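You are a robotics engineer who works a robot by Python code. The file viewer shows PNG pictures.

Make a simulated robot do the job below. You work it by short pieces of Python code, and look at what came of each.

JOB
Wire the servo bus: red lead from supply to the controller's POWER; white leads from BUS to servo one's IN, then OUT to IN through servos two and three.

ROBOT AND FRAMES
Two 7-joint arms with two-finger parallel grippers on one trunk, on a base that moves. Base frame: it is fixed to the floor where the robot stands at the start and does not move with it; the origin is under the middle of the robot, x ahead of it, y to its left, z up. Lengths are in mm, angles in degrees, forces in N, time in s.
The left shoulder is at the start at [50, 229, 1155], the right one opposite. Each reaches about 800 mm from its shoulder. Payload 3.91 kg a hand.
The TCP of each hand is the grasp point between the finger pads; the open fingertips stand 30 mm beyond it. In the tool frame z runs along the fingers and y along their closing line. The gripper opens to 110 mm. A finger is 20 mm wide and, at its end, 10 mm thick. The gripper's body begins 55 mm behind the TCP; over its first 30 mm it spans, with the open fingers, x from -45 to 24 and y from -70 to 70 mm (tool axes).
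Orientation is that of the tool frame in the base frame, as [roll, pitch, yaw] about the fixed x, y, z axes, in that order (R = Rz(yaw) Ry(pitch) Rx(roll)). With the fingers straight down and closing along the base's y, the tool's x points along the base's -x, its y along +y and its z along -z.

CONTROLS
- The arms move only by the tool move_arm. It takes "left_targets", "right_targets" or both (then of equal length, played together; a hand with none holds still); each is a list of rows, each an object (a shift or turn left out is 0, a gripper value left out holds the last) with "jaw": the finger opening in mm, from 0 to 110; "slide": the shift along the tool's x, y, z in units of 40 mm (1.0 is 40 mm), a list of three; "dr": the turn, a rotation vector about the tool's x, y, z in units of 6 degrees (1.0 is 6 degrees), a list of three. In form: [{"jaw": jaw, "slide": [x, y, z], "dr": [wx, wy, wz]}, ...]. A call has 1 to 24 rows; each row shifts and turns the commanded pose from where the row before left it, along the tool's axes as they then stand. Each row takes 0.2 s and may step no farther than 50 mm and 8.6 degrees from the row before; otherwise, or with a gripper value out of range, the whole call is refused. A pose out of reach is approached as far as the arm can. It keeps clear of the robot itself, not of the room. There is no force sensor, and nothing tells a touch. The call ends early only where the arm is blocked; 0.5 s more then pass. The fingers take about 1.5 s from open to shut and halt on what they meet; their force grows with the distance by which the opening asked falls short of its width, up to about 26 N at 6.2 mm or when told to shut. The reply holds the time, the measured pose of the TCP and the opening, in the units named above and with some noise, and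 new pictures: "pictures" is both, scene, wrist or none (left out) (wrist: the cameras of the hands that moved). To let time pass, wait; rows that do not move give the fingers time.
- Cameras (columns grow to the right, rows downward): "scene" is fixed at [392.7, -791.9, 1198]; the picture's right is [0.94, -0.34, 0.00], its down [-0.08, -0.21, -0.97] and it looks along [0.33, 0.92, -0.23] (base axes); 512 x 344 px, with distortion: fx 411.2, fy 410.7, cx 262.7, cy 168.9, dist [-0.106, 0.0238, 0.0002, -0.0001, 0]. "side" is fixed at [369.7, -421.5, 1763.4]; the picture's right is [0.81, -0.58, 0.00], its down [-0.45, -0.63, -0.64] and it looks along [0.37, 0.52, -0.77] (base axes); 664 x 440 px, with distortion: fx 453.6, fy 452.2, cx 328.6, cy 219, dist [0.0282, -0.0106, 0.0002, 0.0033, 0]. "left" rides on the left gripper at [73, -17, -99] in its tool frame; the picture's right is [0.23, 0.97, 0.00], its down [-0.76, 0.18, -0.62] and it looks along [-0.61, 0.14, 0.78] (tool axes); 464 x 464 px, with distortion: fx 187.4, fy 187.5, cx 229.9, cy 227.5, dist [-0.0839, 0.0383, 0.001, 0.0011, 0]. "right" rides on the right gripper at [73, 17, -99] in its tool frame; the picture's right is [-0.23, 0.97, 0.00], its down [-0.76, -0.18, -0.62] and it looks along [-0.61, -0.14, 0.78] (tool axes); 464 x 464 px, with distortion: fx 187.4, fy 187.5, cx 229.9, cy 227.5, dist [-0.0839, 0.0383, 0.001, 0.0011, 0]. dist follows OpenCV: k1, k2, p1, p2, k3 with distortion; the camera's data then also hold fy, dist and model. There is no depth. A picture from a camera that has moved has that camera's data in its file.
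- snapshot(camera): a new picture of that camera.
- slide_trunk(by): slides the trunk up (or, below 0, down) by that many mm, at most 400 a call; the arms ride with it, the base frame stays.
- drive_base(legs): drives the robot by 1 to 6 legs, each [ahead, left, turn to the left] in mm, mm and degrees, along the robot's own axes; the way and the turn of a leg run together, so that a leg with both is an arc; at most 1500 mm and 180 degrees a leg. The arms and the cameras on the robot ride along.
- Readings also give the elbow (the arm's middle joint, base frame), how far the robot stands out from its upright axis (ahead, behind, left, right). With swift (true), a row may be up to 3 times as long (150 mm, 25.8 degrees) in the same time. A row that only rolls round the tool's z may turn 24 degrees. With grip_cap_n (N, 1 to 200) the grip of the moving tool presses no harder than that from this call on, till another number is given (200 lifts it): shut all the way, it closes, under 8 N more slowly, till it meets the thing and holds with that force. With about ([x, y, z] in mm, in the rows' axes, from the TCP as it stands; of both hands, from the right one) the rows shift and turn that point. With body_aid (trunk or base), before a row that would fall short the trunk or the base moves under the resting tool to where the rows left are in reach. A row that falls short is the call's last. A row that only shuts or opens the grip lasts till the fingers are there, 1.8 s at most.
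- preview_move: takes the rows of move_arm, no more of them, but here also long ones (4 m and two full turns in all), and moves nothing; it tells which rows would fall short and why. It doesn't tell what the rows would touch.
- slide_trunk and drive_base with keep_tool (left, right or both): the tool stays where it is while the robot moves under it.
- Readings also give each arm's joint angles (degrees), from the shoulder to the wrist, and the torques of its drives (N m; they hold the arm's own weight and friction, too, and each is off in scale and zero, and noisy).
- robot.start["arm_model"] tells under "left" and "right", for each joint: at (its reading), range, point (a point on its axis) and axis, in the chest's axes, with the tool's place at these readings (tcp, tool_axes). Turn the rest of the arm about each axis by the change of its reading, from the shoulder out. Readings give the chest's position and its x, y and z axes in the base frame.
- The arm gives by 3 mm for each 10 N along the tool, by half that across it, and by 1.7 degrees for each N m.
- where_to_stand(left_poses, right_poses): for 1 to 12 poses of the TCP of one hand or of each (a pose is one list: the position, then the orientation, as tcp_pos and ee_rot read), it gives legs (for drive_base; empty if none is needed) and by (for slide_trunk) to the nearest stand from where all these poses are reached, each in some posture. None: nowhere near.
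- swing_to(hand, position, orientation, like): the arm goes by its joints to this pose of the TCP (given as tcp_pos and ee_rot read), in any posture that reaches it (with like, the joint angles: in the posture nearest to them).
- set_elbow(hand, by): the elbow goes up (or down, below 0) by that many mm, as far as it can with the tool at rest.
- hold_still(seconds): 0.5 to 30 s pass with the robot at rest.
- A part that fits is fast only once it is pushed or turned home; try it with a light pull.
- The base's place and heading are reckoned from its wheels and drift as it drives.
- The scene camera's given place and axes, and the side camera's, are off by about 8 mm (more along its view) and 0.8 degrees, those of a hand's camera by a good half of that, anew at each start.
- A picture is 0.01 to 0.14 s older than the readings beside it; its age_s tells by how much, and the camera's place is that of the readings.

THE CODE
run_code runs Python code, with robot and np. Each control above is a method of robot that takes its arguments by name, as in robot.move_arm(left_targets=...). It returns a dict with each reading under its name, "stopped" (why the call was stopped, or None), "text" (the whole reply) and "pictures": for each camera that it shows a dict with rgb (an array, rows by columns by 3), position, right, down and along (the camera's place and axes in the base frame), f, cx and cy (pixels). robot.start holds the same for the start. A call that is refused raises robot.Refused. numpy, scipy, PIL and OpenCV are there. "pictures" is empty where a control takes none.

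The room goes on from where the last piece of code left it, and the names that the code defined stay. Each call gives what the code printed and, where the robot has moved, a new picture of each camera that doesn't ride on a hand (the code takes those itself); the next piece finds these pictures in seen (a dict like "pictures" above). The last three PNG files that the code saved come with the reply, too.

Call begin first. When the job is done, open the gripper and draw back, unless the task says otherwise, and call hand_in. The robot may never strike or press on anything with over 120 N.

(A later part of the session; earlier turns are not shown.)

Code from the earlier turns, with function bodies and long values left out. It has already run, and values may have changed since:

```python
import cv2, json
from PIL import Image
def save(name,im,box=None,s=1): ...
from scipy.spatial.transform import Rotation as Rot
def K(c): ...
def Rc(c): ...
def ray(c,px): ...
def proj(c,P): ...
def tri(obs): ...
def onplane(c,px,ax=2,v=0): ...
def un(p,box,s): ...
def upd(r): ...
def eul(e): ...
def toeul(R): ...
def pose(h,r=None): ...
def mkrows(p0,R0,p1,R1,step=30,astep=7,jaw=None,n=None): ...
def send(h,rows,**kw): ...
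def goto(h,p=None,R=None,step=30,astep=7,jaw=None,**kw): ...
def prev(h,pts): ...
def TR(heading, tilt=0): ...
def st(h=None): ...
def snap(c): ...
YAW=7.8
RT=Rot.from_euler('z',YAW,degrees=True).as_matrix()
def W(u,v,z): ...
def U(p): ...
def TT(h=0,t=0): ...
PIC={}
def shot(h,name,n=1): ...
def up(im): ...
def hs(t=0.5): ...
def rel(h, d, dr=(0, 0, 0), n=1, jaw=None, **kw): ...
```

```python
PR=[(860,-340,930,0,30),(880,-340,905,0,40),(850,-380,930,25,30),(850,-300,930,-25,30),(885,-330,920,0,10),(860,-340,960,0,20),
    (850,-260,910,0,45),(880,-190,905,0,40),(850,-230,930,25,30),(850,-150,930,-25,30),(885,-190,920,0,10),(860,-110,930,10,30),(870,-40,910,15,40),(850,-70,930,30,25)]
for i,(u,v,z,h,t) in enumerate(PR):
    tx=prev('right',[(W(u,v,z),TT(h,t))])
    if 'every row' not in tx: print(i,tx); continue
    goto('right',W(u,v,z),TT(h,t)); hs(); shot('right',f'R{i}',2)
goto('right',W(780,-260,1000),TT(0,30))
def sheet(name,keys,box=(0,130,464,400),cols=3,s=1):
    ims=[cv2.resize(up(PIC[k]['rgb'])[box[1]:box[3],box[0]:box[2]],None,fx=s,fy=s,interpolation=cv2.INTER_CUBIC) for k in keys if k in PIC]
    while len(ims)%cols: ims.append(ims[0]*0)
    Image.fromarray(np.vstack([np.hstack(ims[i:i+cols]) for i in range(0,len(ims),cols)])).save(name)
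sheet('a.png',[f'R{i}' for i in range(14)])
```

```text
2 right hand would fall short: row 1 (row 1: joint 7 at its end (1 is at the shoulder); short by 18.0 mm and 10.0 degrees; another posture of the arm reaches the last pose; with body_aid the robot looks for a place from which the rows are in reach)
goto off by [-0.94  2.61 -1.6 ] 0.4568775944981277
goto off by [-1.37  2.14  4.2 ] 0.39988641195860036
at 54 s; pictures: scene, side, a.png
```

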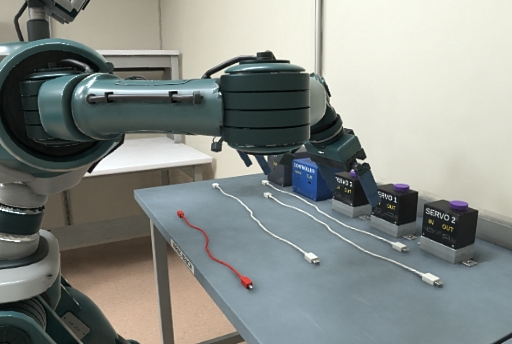

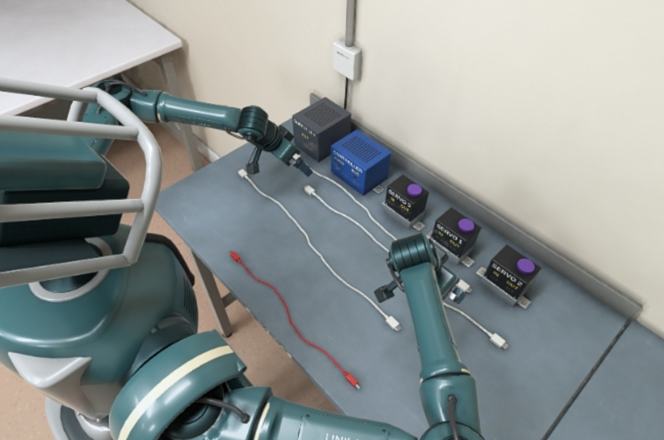

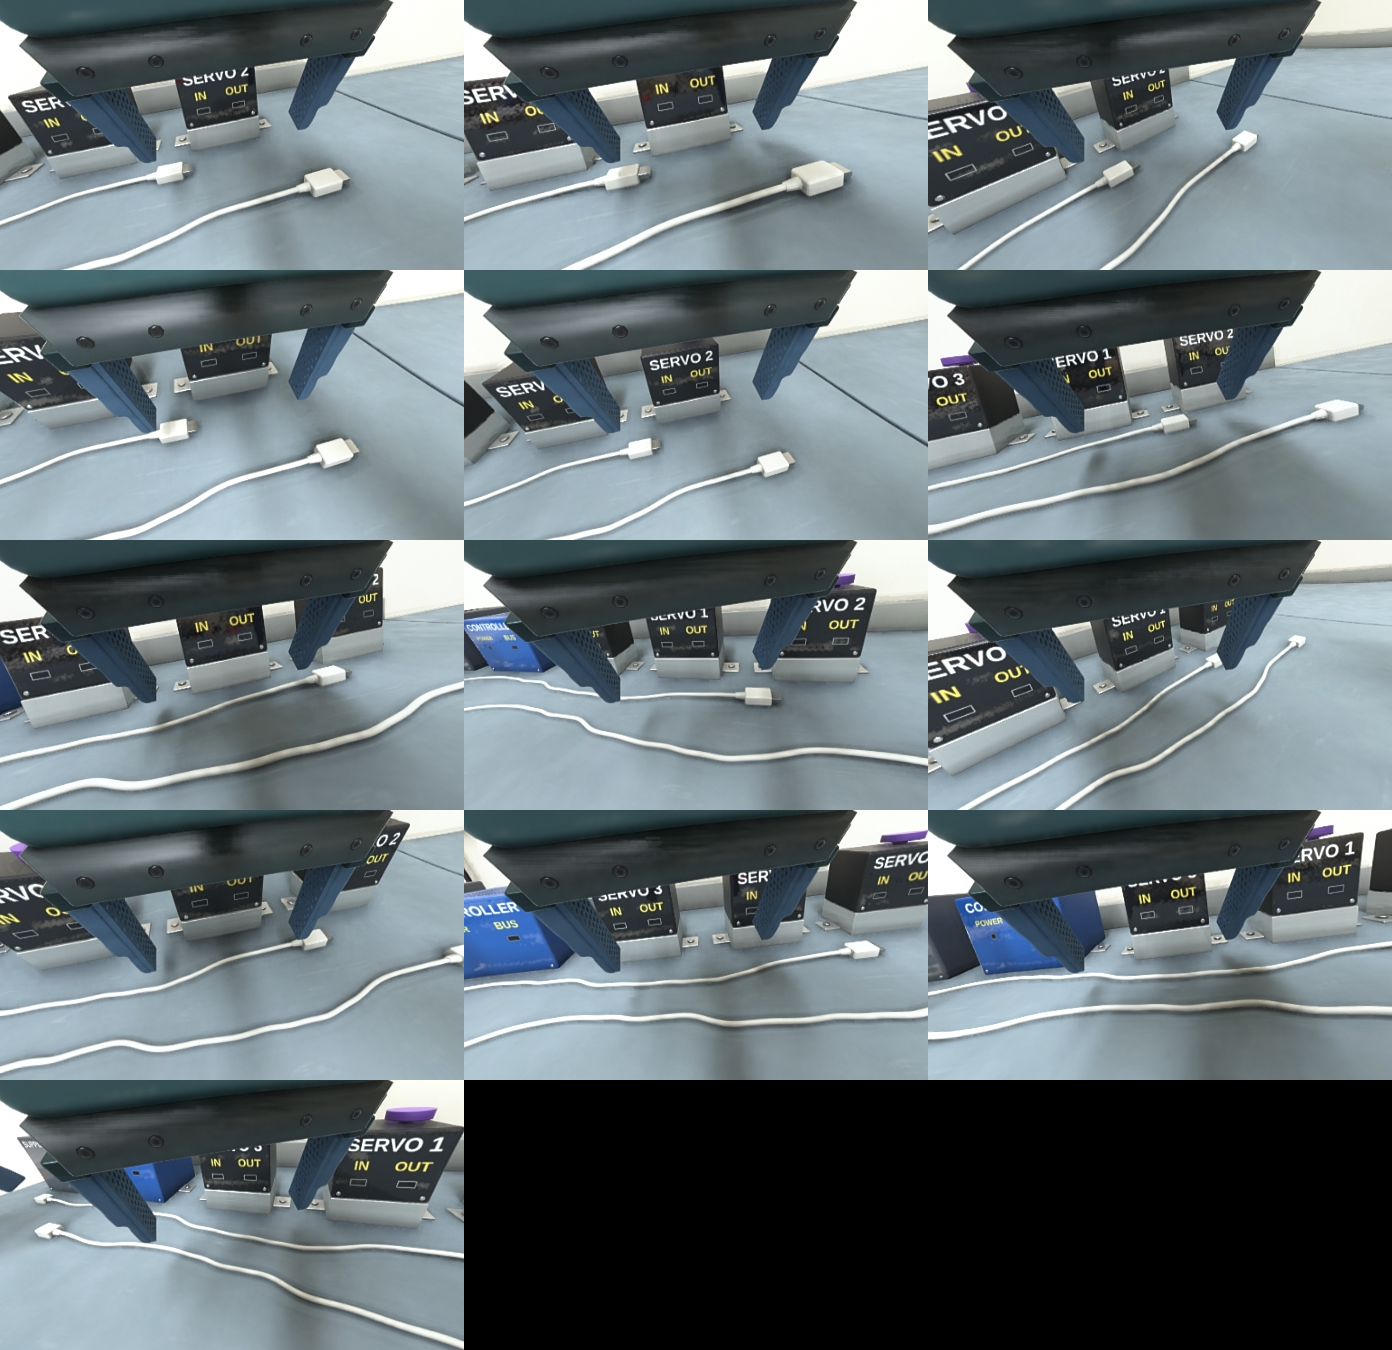

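```python
PL=[(860,320,930,0,30),(880,320,905,0,40),(850,280,930,25,30),(850,360,930,-25,30),(885,320,920,0,10),(860,320,960,0,20),
    (850,240,910,0,45),(880,150,905,0,40),(850,110,930,20,30),(850,190,930,-25,30),(885,150,920,0,10),(860,70,930,-10,30),(870,-30,910,-15,40),(850,0,930,-30,25),(865,140,935,0,25)]
for i,(u,v,z,h,t) in enumerate(PL):
    tx=prev('left',[(W(u,v,z),TT(h,t))])
    if 'every row' not in tx: print(i,tx); continue
    goto('left',W(u,v,z),TT(h,t)); hs(); shot('left',f'L{i}',2)
goto('left',W(780,240,1000),TT(0,30))
sheet('a.png',[f'L{i}' for i in range(15)])
sheet('b.png',['R1','R7'],box=(0,170,300,310),cols=1,s=5)
```

```text
3 left hand would fall short: row 1 (row 1: joint 7 at its end (1 is at the shoulder); short by 9.0 mm and 6.0 degrees; another posture of the arm reaches the last pose; with body_aid the robot looks for a place from which the rows are in reach)
goto off by [-0.1   3.16 -0.3 ] 0.15584764885610228
goto off by [-0.45  0.4  -3.1 ] 0.10000000000000792
goto off by [-2.61  3.06 -0.4 ] 0.1732050587730109
at 80 s; pictures: scene, side, a.png, b.png
```

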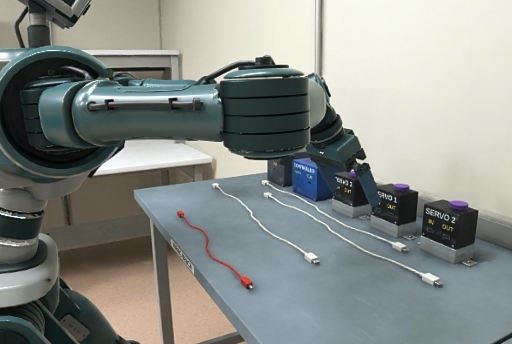

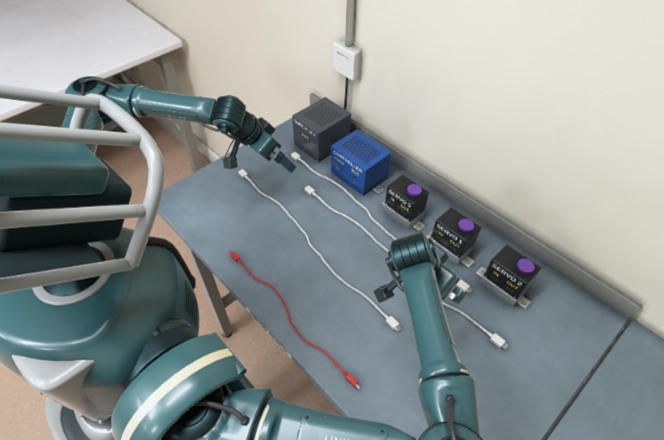

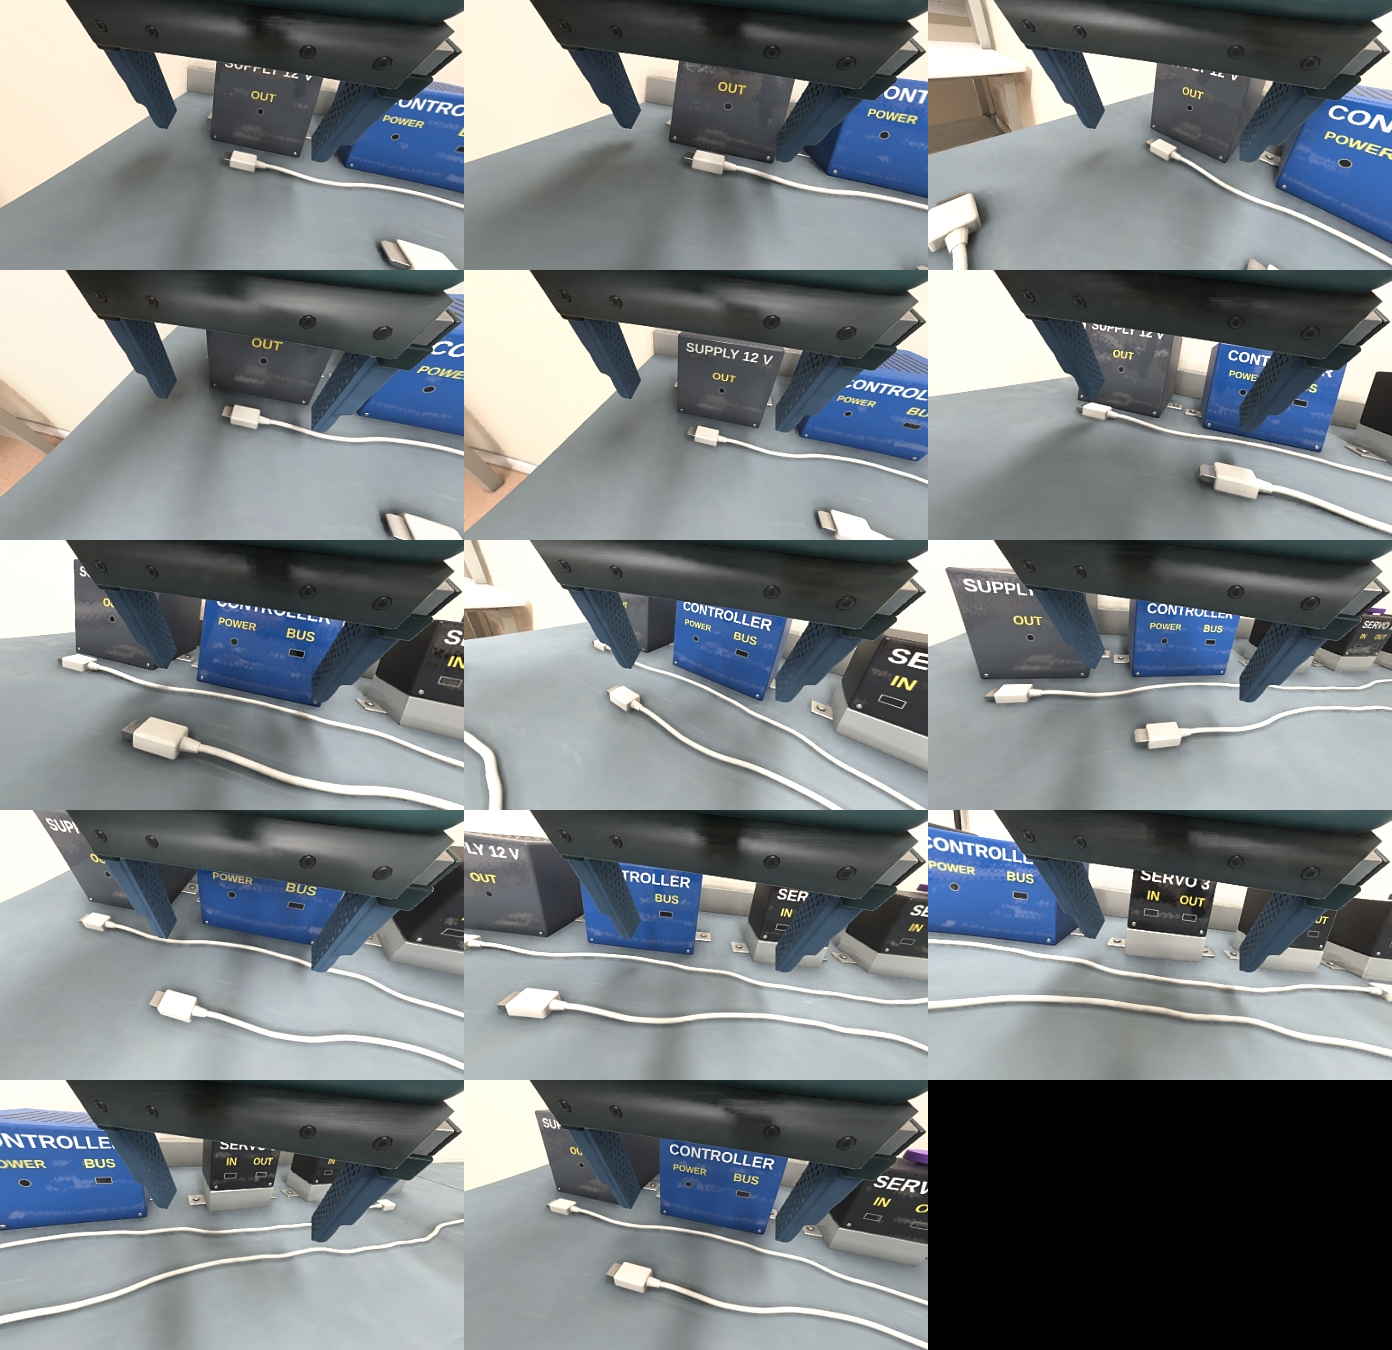

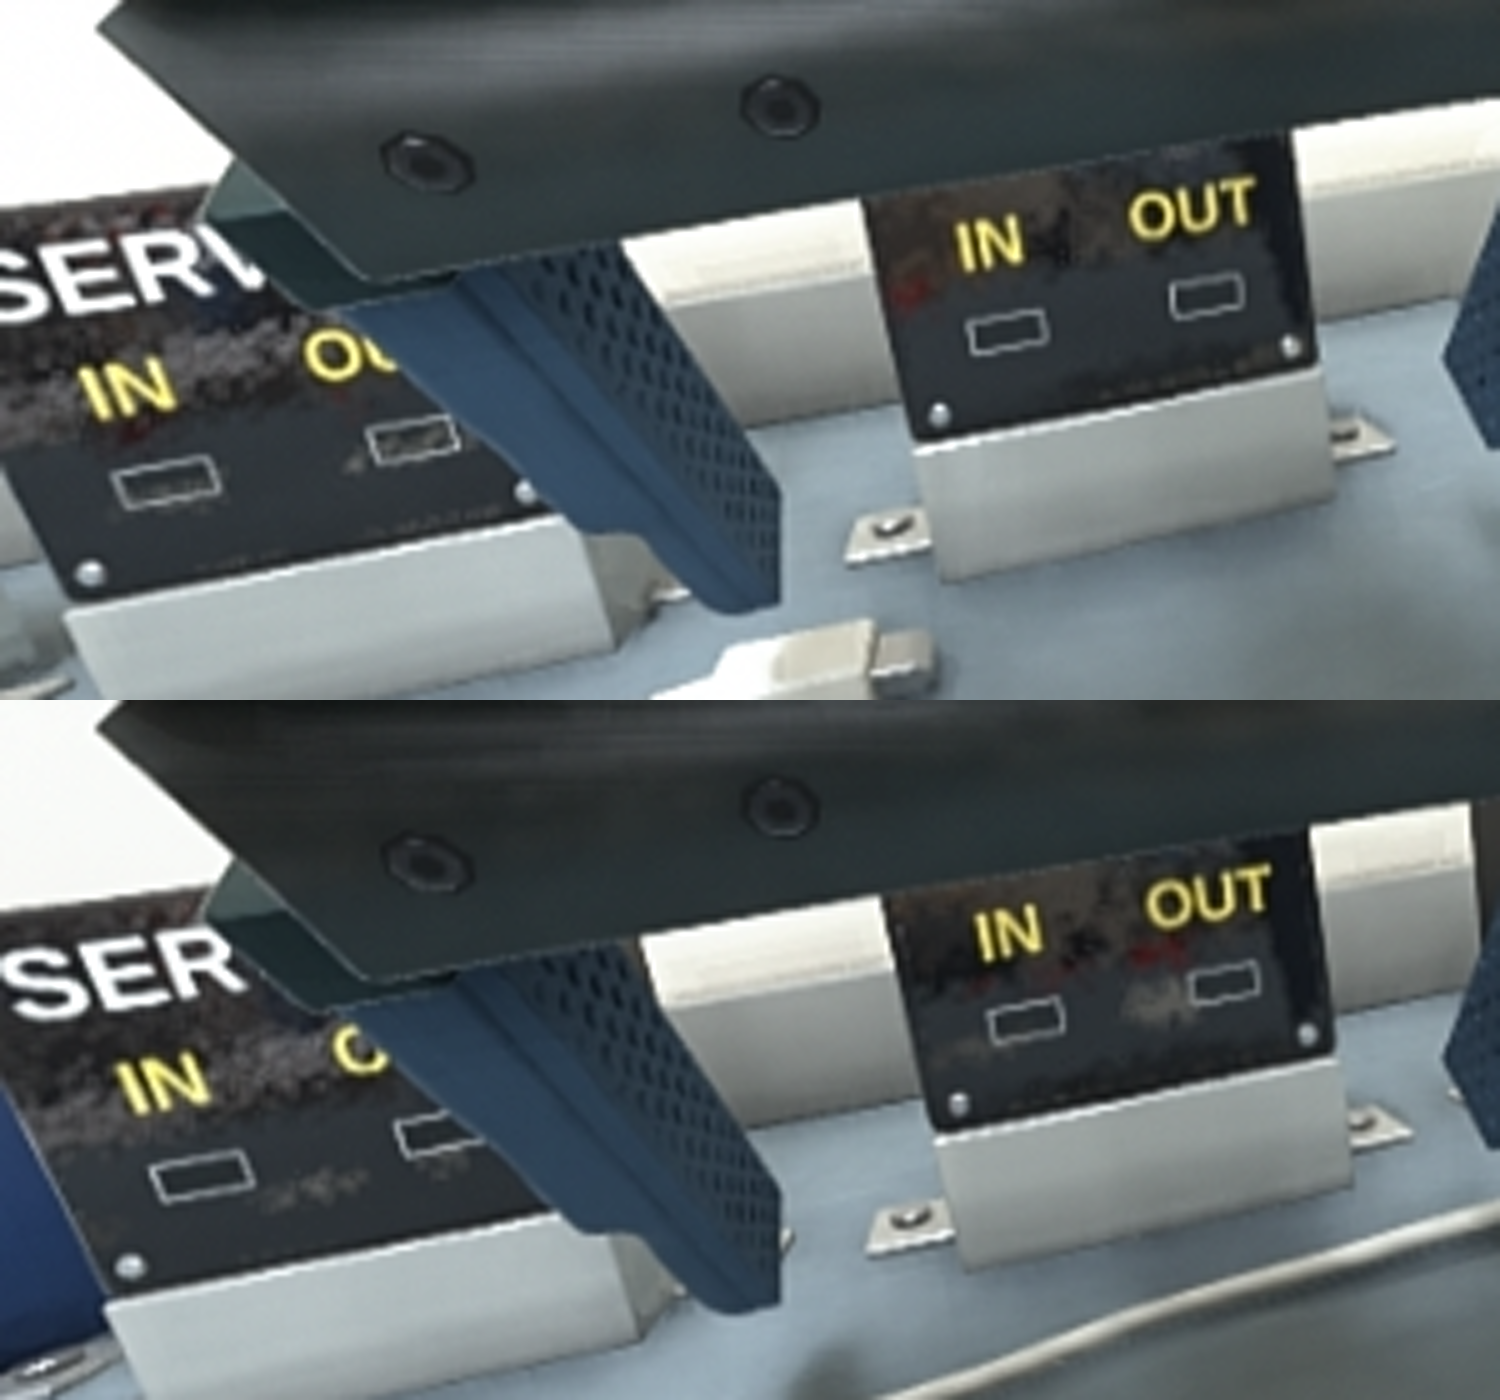

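```python
from scipy.optimize import least_squares
lab={'R0':dict(s2in=(203,110),s2out=(238,104),s1in=(60,137)),
'R1':dict(s2in=(665,107),s2out=(705,99),s1in=(497,136),s1out=(547,128)),
'R3':dict(s2in=(1132,111),s2out=(1160,104),s1in=(960,171),s1out=(1021,149)),
'R4':dict(s2in=(208,362),s2out=(249,356),s1in=(35,392)),
'R5':dict(s2in=(668,390),s2out=(701,384),s1in=(536,412)),
'R6':dict(s1out=(1104,387),s2in=(1196,368),s3out=(955,413)),
'R7':dict(s1in=(205,644),s1out=(245,636),s3in=(40,675),s2out=(369,613)),
'R8':dict(s1in=(666,643),s1out=(695,643),s2out=(841,641),bus=(514,647),pow=(490,647)),
'R9':dict(s1in=(1132,647),s1out=(1159,640),s3in=(960,712)),
'R10':dict(s1in=(201,902),s1out=(241,895),s2out=(372,873)),
'R11':dict(s3in=(618,925),s3out=(653,920),s1in=(752,906),bus=(513,938),s2in=(882,894)),
'R12':dict(s3in=(1148,914),s3out=(1186,909),pow=(992,936),s1in=(1296,895),s1out=(1336,888)),
'R13':dict(s3in=(217,1176),s3out=(249,1177),s1in=(358,1182),s1out=(406,1184),bus=(135,1173)),
'L0':dict(sup=(260,111),pow=(395,136)),'L1':dict(sup=(728,106),pow=(884,134)),'L2':dict(sup=(1189,108),pow=(1344,163)),
'L4':dict(sup=(263,361),pow=(428,389)),'L5':dict(sup=(722,391),pow=(848,413),bus=(911,425)),'L6':dict(sup=(1121,369),pow=(1243,392),bus=(1300,402)),
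'L7':dict(pow=(234,641),bus=(296,652),s3in=(450,680)),'L8':dict(pow=(695,639),bus=(742,652),s3in=(892,702)),'L9':dict(sup=(1029,637),pow=(1164,641),bus=(1209,642)),
'L10':dict(pow=(231,894),bus=(296,905)),'L11':dict(bus=(665,914),s1in=(907,941)),'L12':dict(pow=(954,887),bus=(1019,895),s3in=(1151,912),s3out=(1189,917)),
'L13':dict(pow=(24,1183),bus=(104,1180),s3in=(230,1175),s3out=(261,1175)),'L14':dict(pow=(688,1184),bus=(742,1194),s3in=(872,1217))}
OBS=[(k,n,np.array([463-p[0]%464,463-(p[1]%270+130)],float)) for k,d in lab.items() for n,p in d.items()]
HE={'left':np.zeros(6),'right':np.zeros(6)}
def orth(M):
    u,s,vt=np.linalg.svd(M);return u@vt
def cam(c,he=None,dp=None):
    # calibrated camera, in table axes
    if isinstance(c,str): c=PIC[c]
    he=HE.get(c.get('hand'),np.zeros(6)) if he is None else he
    R=orth(Rc(c)); p=np.array(c['position'])+R@he[:3]; R=R@Rot.from_rotvec(np.radians(he[3:])).as_matrix()
    p=RT.T@p;R=RT.T@R
    if dp is not None:
        p=p+dp[:3]; R=Rot.from_rotvec(np.radians(dp[3:])).as_matrix()@R
    d=dict(c);d['position']=p;d['right'],d['down'],d['along']=R.T
    return d
def BA(OBS,sig=0.7,verbose=True):
    names=sorted({n for k,n,p in OBS}); keys=sorted({k for k,n,p in OBS})
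    P0=np.array([tri([(cam(k),p) for k,n,p in OBS if n==m])[0] for m in names])
    by={k:([names.index(n) for kk,n,p in OBS if kk==k],np.array([p for kk,n,p in OBS if kk==k])) for k in keys}
    def f(x):
        he={'left':x[:6],'right':x[6:12]};P=x[12:].reshape(-1,3);out=[]
        for k in keys:
            out.append(((proj(cam(k,he[PIC[k]['hand']]),P[by[k][0]])-by[k][1])/sig).ravel())
        out.append(x[:12]/np.array([4,4,4,.7,.7,.7]*2))
        return np.concatenate(out)
    s=least_squares(f,np.r_[HE['left'],HE['right'],P0.ravel()],loss='soft_l1')
    HE['left']=s.x[:6];HE['right']=s.x[6:12]
    P=dict(zip(names,s.x[12:].reshape(-1,3)))
    if verbose:
        print(HE,'rms px',np.sqrt(np.mean((s.fun[:-12]*sig)**2)))
        for k in keys:
            e=proj(cam(k),s.x[12:].reshape(-1,3)[by[k][0]])-by[k][1]; print(k,len(e),e.mean(0),e.std(0))
    return P
SK=BA(OBS)
for k,v in SK.items(): print(k,v)
```

```text
{'left': array([ 2.49, -0.89,  3.12, -0.3 ,  0.47, -0.25]), 'right': array([-4.29,  2.05, -0.67,  0.35,  0.14,  0.21])} rms px 1.1705820085423513
L0 2 [-0.48 -1.75] [0.15 0.21]
L1 2 [0.01 0.41] [0.12 0.54]
L10 2 [ 0.15 -0.44] [0.49 0.  ]
L11 2 [0.11 0.23] [0.2  0.22]
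L12 4 [-0.59  0.36] [0.3  0.24]
L13 4 [ 0.31 -0.21] [0.57 0.38]
L14 3 [0.31 0.33] [0.13 0.2 ]
L2 2 [-1.01  0.16] [0.8  0.33]
L4 2 [ 0.61 -0.1 ] [0.46 0.2 ]
L5 3 [-0.16  0.9 ] [0.42 0.47]
L6 3 [ 1.37 -0.78] [0.18 0.33]
L7 3 [-0.2  -0.44] [0.24 0.48]
L8 3 [0.6  0.25] [0.61 0.7 ]
L9 3 [-0.6   0.17] [0.58 0.3 ]
R0 3 [ 0.83 -0.01] [0.62 0.17]
R1 4 [0.01 1.13] [0.17 0.62]
R10 3 [ 0.96 -1.59] [0.51 0.21]
R11 5 [-1.43 -1.83] [0.9  1.45]
R12 5 [0.35 0.49] [0.67 0.73]
R13 5 [-0.2   0.95] [0.18 0.29]
R3 4 [-0.49  1.64] [1.65 2.1 ]
R4 3 [-1.55  0.33] [1.71 0.1 ]
R5 3 [ 0.04 -2.34] [0.68 1.69]
R6 3 [ 0.41 -2.19] [0.49 0.78]
R7 4 [-0.15  1.12] [0.34 0.6 ]
R8 5 [-0.44 -0.16] [1.23 0.31]
R9 3 [ 1.01 -0.94] [0.3  1.26]
bus [937.73 107.3  900.31]
pow [937.94 167.05 899.9 ]
s1in [ 939.22 -173.31  900.51]
s1out [ 940.67 -213.07  899.62]
s2in [ 939.99 -322.9   900.37]
s2out [ 940.12 -362.94  899.42]
s3in [938.41 -23.57 900.15]
s3out [937.82 -62.99 900.47]
sup [936.56 306.87 900.2 ]
at 80 s; pictures: none, as the robot has not moved
```

```python
def jaw(h,w,**kw): return send(h,[{'jaw':float(w)}],**kw)
goto('left',W(680,240,960),TT(0,20)); goto('right',W(680,-330,960),TT(0,20))
for w in [110,70,40,20,0]:
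    r=upd(robot.move_arm(left_targets=[{'jaw':w}],right_targets=[{'jaw':w}])); r=hs()
    print(r['left_gripper_width'],r['right_gripper_width'])
    for h in ['left','right']: shot(h,f'J{h}{w}',3)['w']=r[h+'_gripper_width']
def tool2px(c,Pt): return proj(cam(c),(RT.T@(c['tcp'][:,None]+c['R']@np.array(Pt,float).reshape(-1,3).T)).T)
def view(c,box,s,pts=None,lines=None,gamma=1):
    # box in the upright (flipped) picture
    im=up(c['rgb'])[box[1]:box[3],box[0]:box[2]]
    if gamma!=1: im=(255*(im/255.)**gamma).astype(np.uint8)
    im=cv2.resize(im,None,fx=s,fy=s,interpolation=cv2.INTER_CUBIC)
    f=lambda p:((463-p[0]-box[0]+.5)*s-.5,(463-p[1]-box[1]+.5)*s-.5)
    for p in (pts if pts is not None else []):
        q=f(p);cv2.circle(im,(int(round(q[0])),int(round(q[1]))),2,(255,0,0),-1)
    for a,b in (lines if lines is not None else []):
        qa=f(a);qb=f(b);cv2.line(im,(int(qa[0]*16),int(qa[1]*16)),(int(qb[0]*16),int(qb[1]*16)),(0,255,0),1,cv2.LINE_AA,4)
    return im
def unv(p,box,s): return np.array([463-((p[0]+.5)/s-.5+box[0]),463-((p[1]+.5)/s-.5+box[1])])
def put(name,ims,cols=1):
    ims=list(ims)
    while len(ims)%cols: ims.append(ims[0]*0)
    Image.fromarray(np.vstack([np.hstack(ims[i:i+cols]) for i in range(0,len(ims),cols)])).save(name)
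for h,n in [('left','a.png'),('right','b.png')]:
    ims=[]
    for w in [110,70,20,0]:
        c=PIC[f'J{h}{w}'];ww=c['w']
        ims.append(view(c,(100,215,360,305),5,tool2px(c,[[x,y*ww/2,z] for x in(-10,10) for y in(-1,1) for z in (30,0)]),gamma=.7))
    put(n,ims)
```

```text
goto off by [-0.44 -4.17 -0.3 ] 0.19057593053908606
goto off by [ 0.91 -3.24  1.1 ] 0.4272083824548109
109.9 109.9
69.9 70.2
40.2 40.0
20.3 19.7
0.0 0.0
at 89 s; pictures: scene, side, a.png, b.png
```

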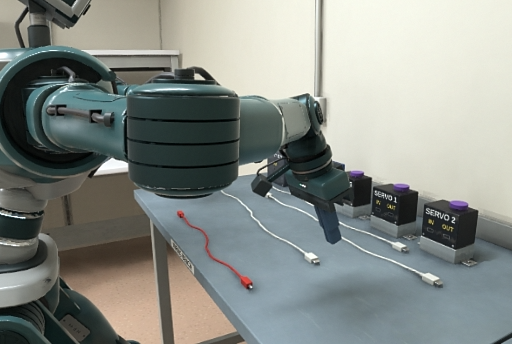

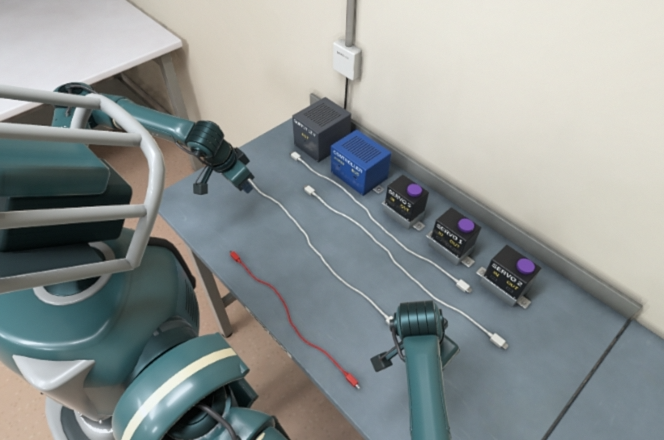

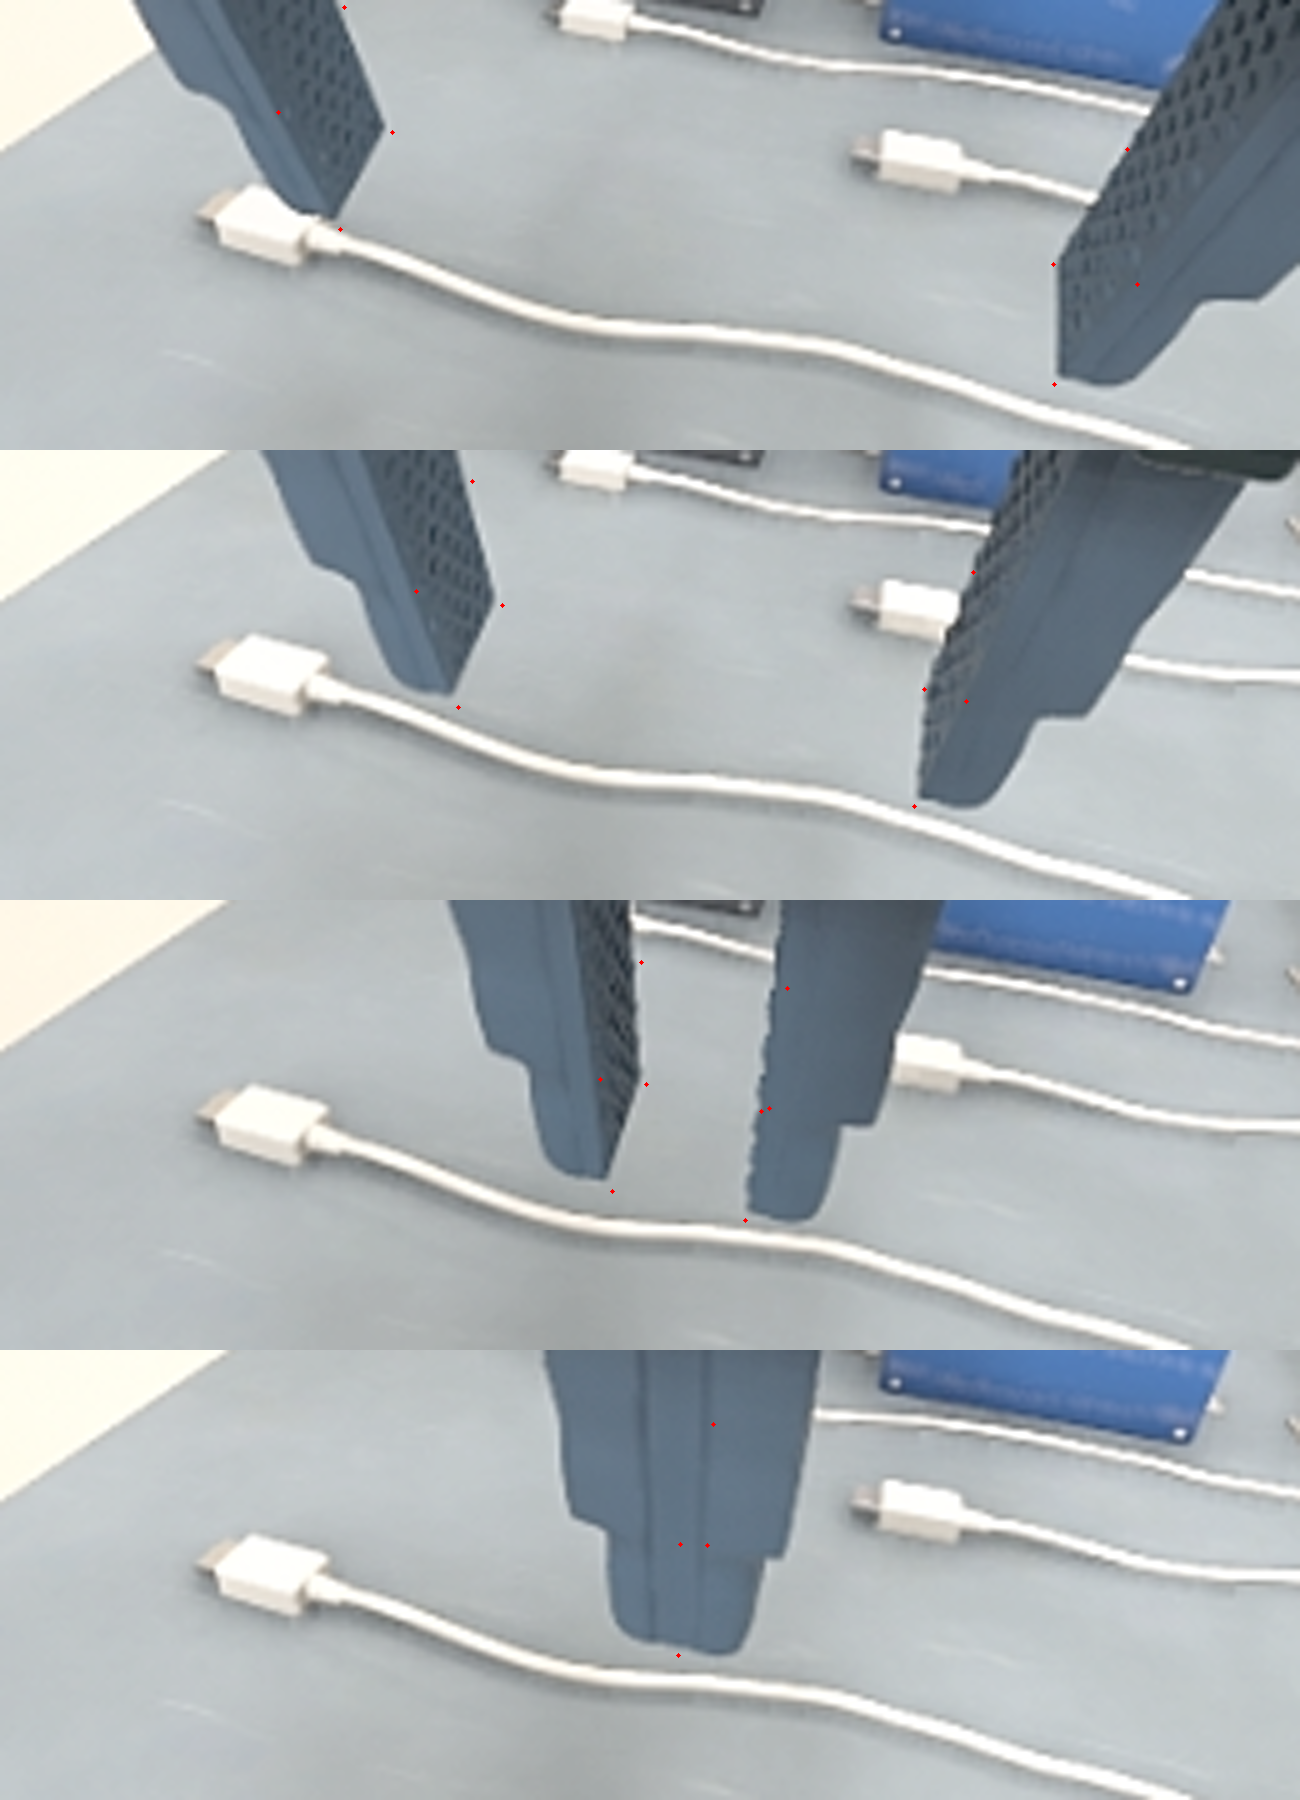

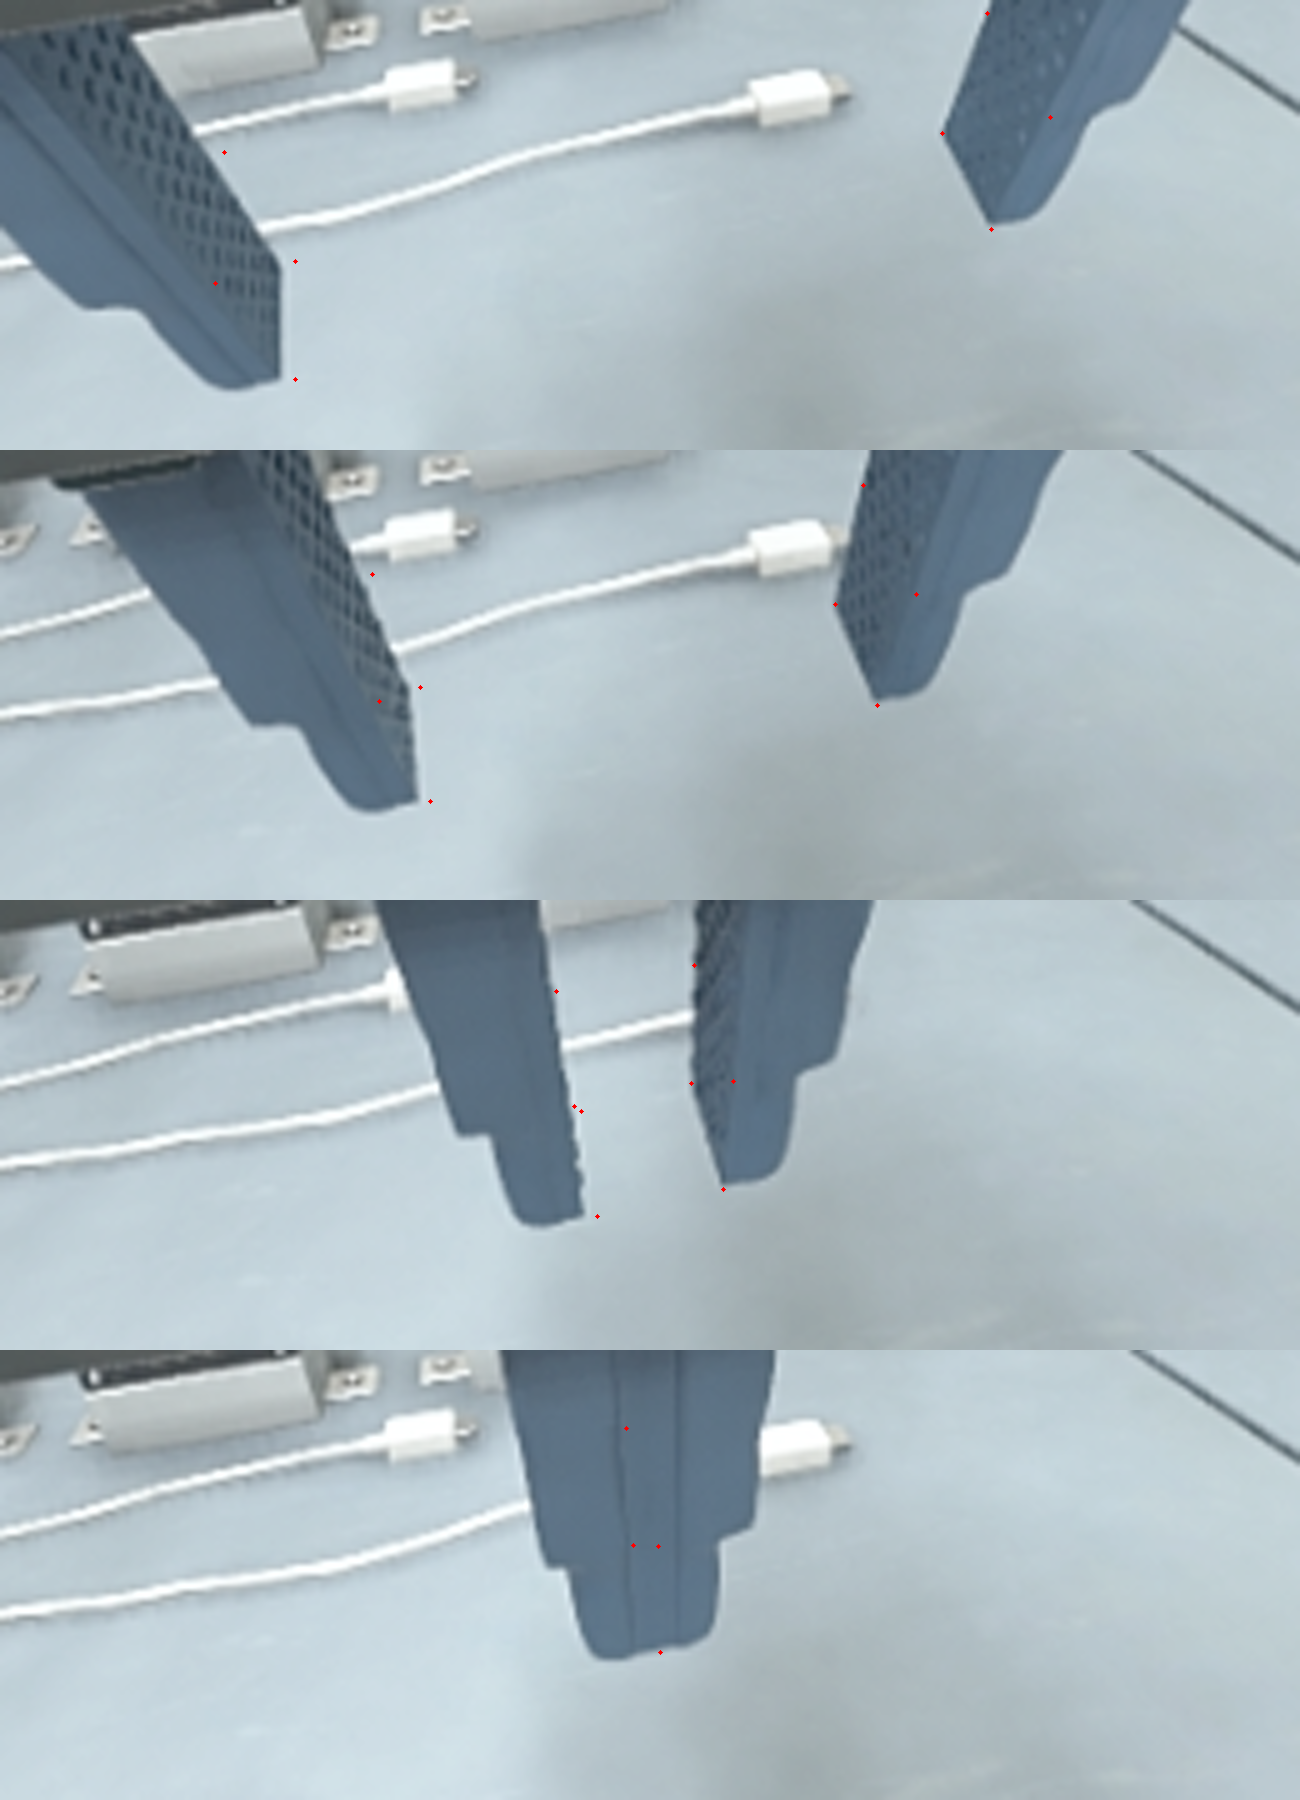

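```python
bx=(100,215,360,305)
FL={'Jleft110':[(-1,1,385,126),(1,1,333,218),(-1,-1,1058,260),(1,-1,1059,375)],'Jleft70':[(-1,1,496,598),(1,1,452,693),(1,-1,918,796)],
'Jleft20':[(-1,1,642,1075),(1,1,606,1180),(1,-1,748,1211)],
'Jright110':[(-1,1,282,268),(1,1,281,378),(-1,-1,943,135),(1,-1,991,224)],'Jright70':[(1,1,418,800),(-1,-1,836,604),(1,-1,877,699)],
'Jright20':[(1,1,584,1215),(-1,-1,692,1083),(1,-1,723,1184)]}
FO={k:[(sx,sy,unv((x,y%450),bx,5)) for sx,sy,x,y in v] for k,v in FL.items()}
def fingerres(he,g):
    out=[]
    for k,v in FO.items():
        c=PIC[k];Pt=np.array([[sx*g[0],sy*(c['w']/2+g[1]),g[2]] for sx,sy,p in v])
        out.append((proj(cam(c,he[c['hand']]),(RT.T@(c['tcp'][:,None]+c['R']@Pt.T)).T)-np.array([p for _,_,p in v])).ravel())
    return np.concatenate(out)
G=np.array([9.5,0.3,30.]);DP={}
def BA2(OBS,sig=0.5,verbose=True):
    global G
    from scipy.sparse import lil_matrix
    names=sorted({n for k,n,p in OBS}); keys=sorted({k for k,n,p in OBS})
    P0=np.array([tri([(cam(k),p) for k,n,p in OBS if n==m])[0] for m in names])
    by={k:([names.index(n) for kk,n,p in OBS if kk==k],np.array([p for kk,n,p in OBS if kk==k])) for k in keys}
    nk=len(keys);o=15+6*nk
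    def f(x):
        he={'left':x[:6],'right':x[6:12]};dp=x[15:o].reshape(-1,6);P=x[o:].reshape(-1,3);out=[]
        for i,k in enumerate(keys):
            out.append(((proj(cam(k,he[PIC[k]['hand']],dp[i]),P[by[k][0]])-by[k][1])/sig).ravel())
        out.append((dp/np.array([.9,.9,.9,.2,.2,.2])).ravel())
        out.append(fingerres(he,x[12:15])/0.35)
        out.append(x[:12]/np.array([4,4,4,.5,.5,.5]*2));out.append((x[12:15]-[10,0,30])/[1,1,.5])
        return np.concatenate(out)
    s=least_squares(f,np.r_[HE['left'],HE['right'],G,np.zeros(6*nk),P0.ravel()],loss='soft_l1',max_nfev=25)
    HE['left']=s.x[:6];HE['right']=s.x[6:12];G=s.x[12:15]
    for i,k in enumerate(keys): DP[k]=s.x[15+6*i:21+6*i]
    if verbose: print(HE,G,'rms',np.sqrt(np.mean((s.fun[:2*len(OBS)]*sig)**2)),'finger',fingerres(HE,G).std(),'dp std',np.std(list(DP.values()),0))
    return dict(zip(names,s.x[o:].reshape(-1,3)))
SK=BA2(OBS)
for k,v in SK.items(): print(k,v)
def rect(c,O,ex,ey,nx,ny,res,img=None):
    # c: calibrated camera; plane picture with pixel (i,j) at O+ex*res*i+ey*res*j
    I,J=np.meshgrid(np.arange(nx),np.arange(ny))
    P=np.array(O,float)+I[...,None]*res*np.array(ex,float)+J[...,None]*res*np.array(ey,float)
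    q=(P-c['position'])@Rc(c);z=q[...,2];x=q[...,0]/z;y=q[...,1]/z;r2=x*x+y*y;k1,k2,p1,p2,k3=c['dist']
    d=1+k1*r2+k2*r2*r2
    mx=(x*d+2*p1*x*y+p2*(r2+2*x*x))*c['f']+c['cx'];my=(y*d+p1*(r2+2*y*y)+2*p2*x*y)*c['fy']+c['cy']
    mx[z<=0]=-9
    return cv2.remap(c['rgb'] if img is None else img,mx.astype(np.float32),my.astype(np.float32),cv2.INTER_CUBIC)
def face(c,v0,w=120,z1=965,h=125,res=.25,u=939,img=None): return rect(c,(u,v0+w/2,z1),(0,-1,0),(0,0,-1),int(w/res),int(h/res),res,img)
put('a.png',[face(cam(k,None,DP[k]),v) for k,v in [('L5',307),('L14',137),('R11',-43),('R8',-193),('R5',-343),('L1',307),('L7',137),('L12',-43),('R7',-193)]],3)
```

```text
{'left': array([ 2.33, -2.52,  3.12, -0.51,  0.45, -0.41]), 'right': array([-4.87,  1.01, -0.24, -0.03,  0.05,  0.27])} [ 9.57  0.82 29.76] rms 0.5167524768729232 finger 0.24147924844451651 dp std [0.67 0.55 0.63 0.18 0.1  0.1 ]
bus [938.88 106.68 899.44]
pow [938.32 166.57 899.15]
s1in [ 939.93 -174.37  900.45]
s1out [ 941.22 -213.92  899.68]
s2in [ 938.71 -323.79  900.37]
s2out [ 938.81 -363.42  899.89]
s3in [938.7  -24.05 900.26]
s3out [938.04 -63.99 900.84]
sup [937.61 306.66 898.59]
at 89 s; pictures: a.png
```

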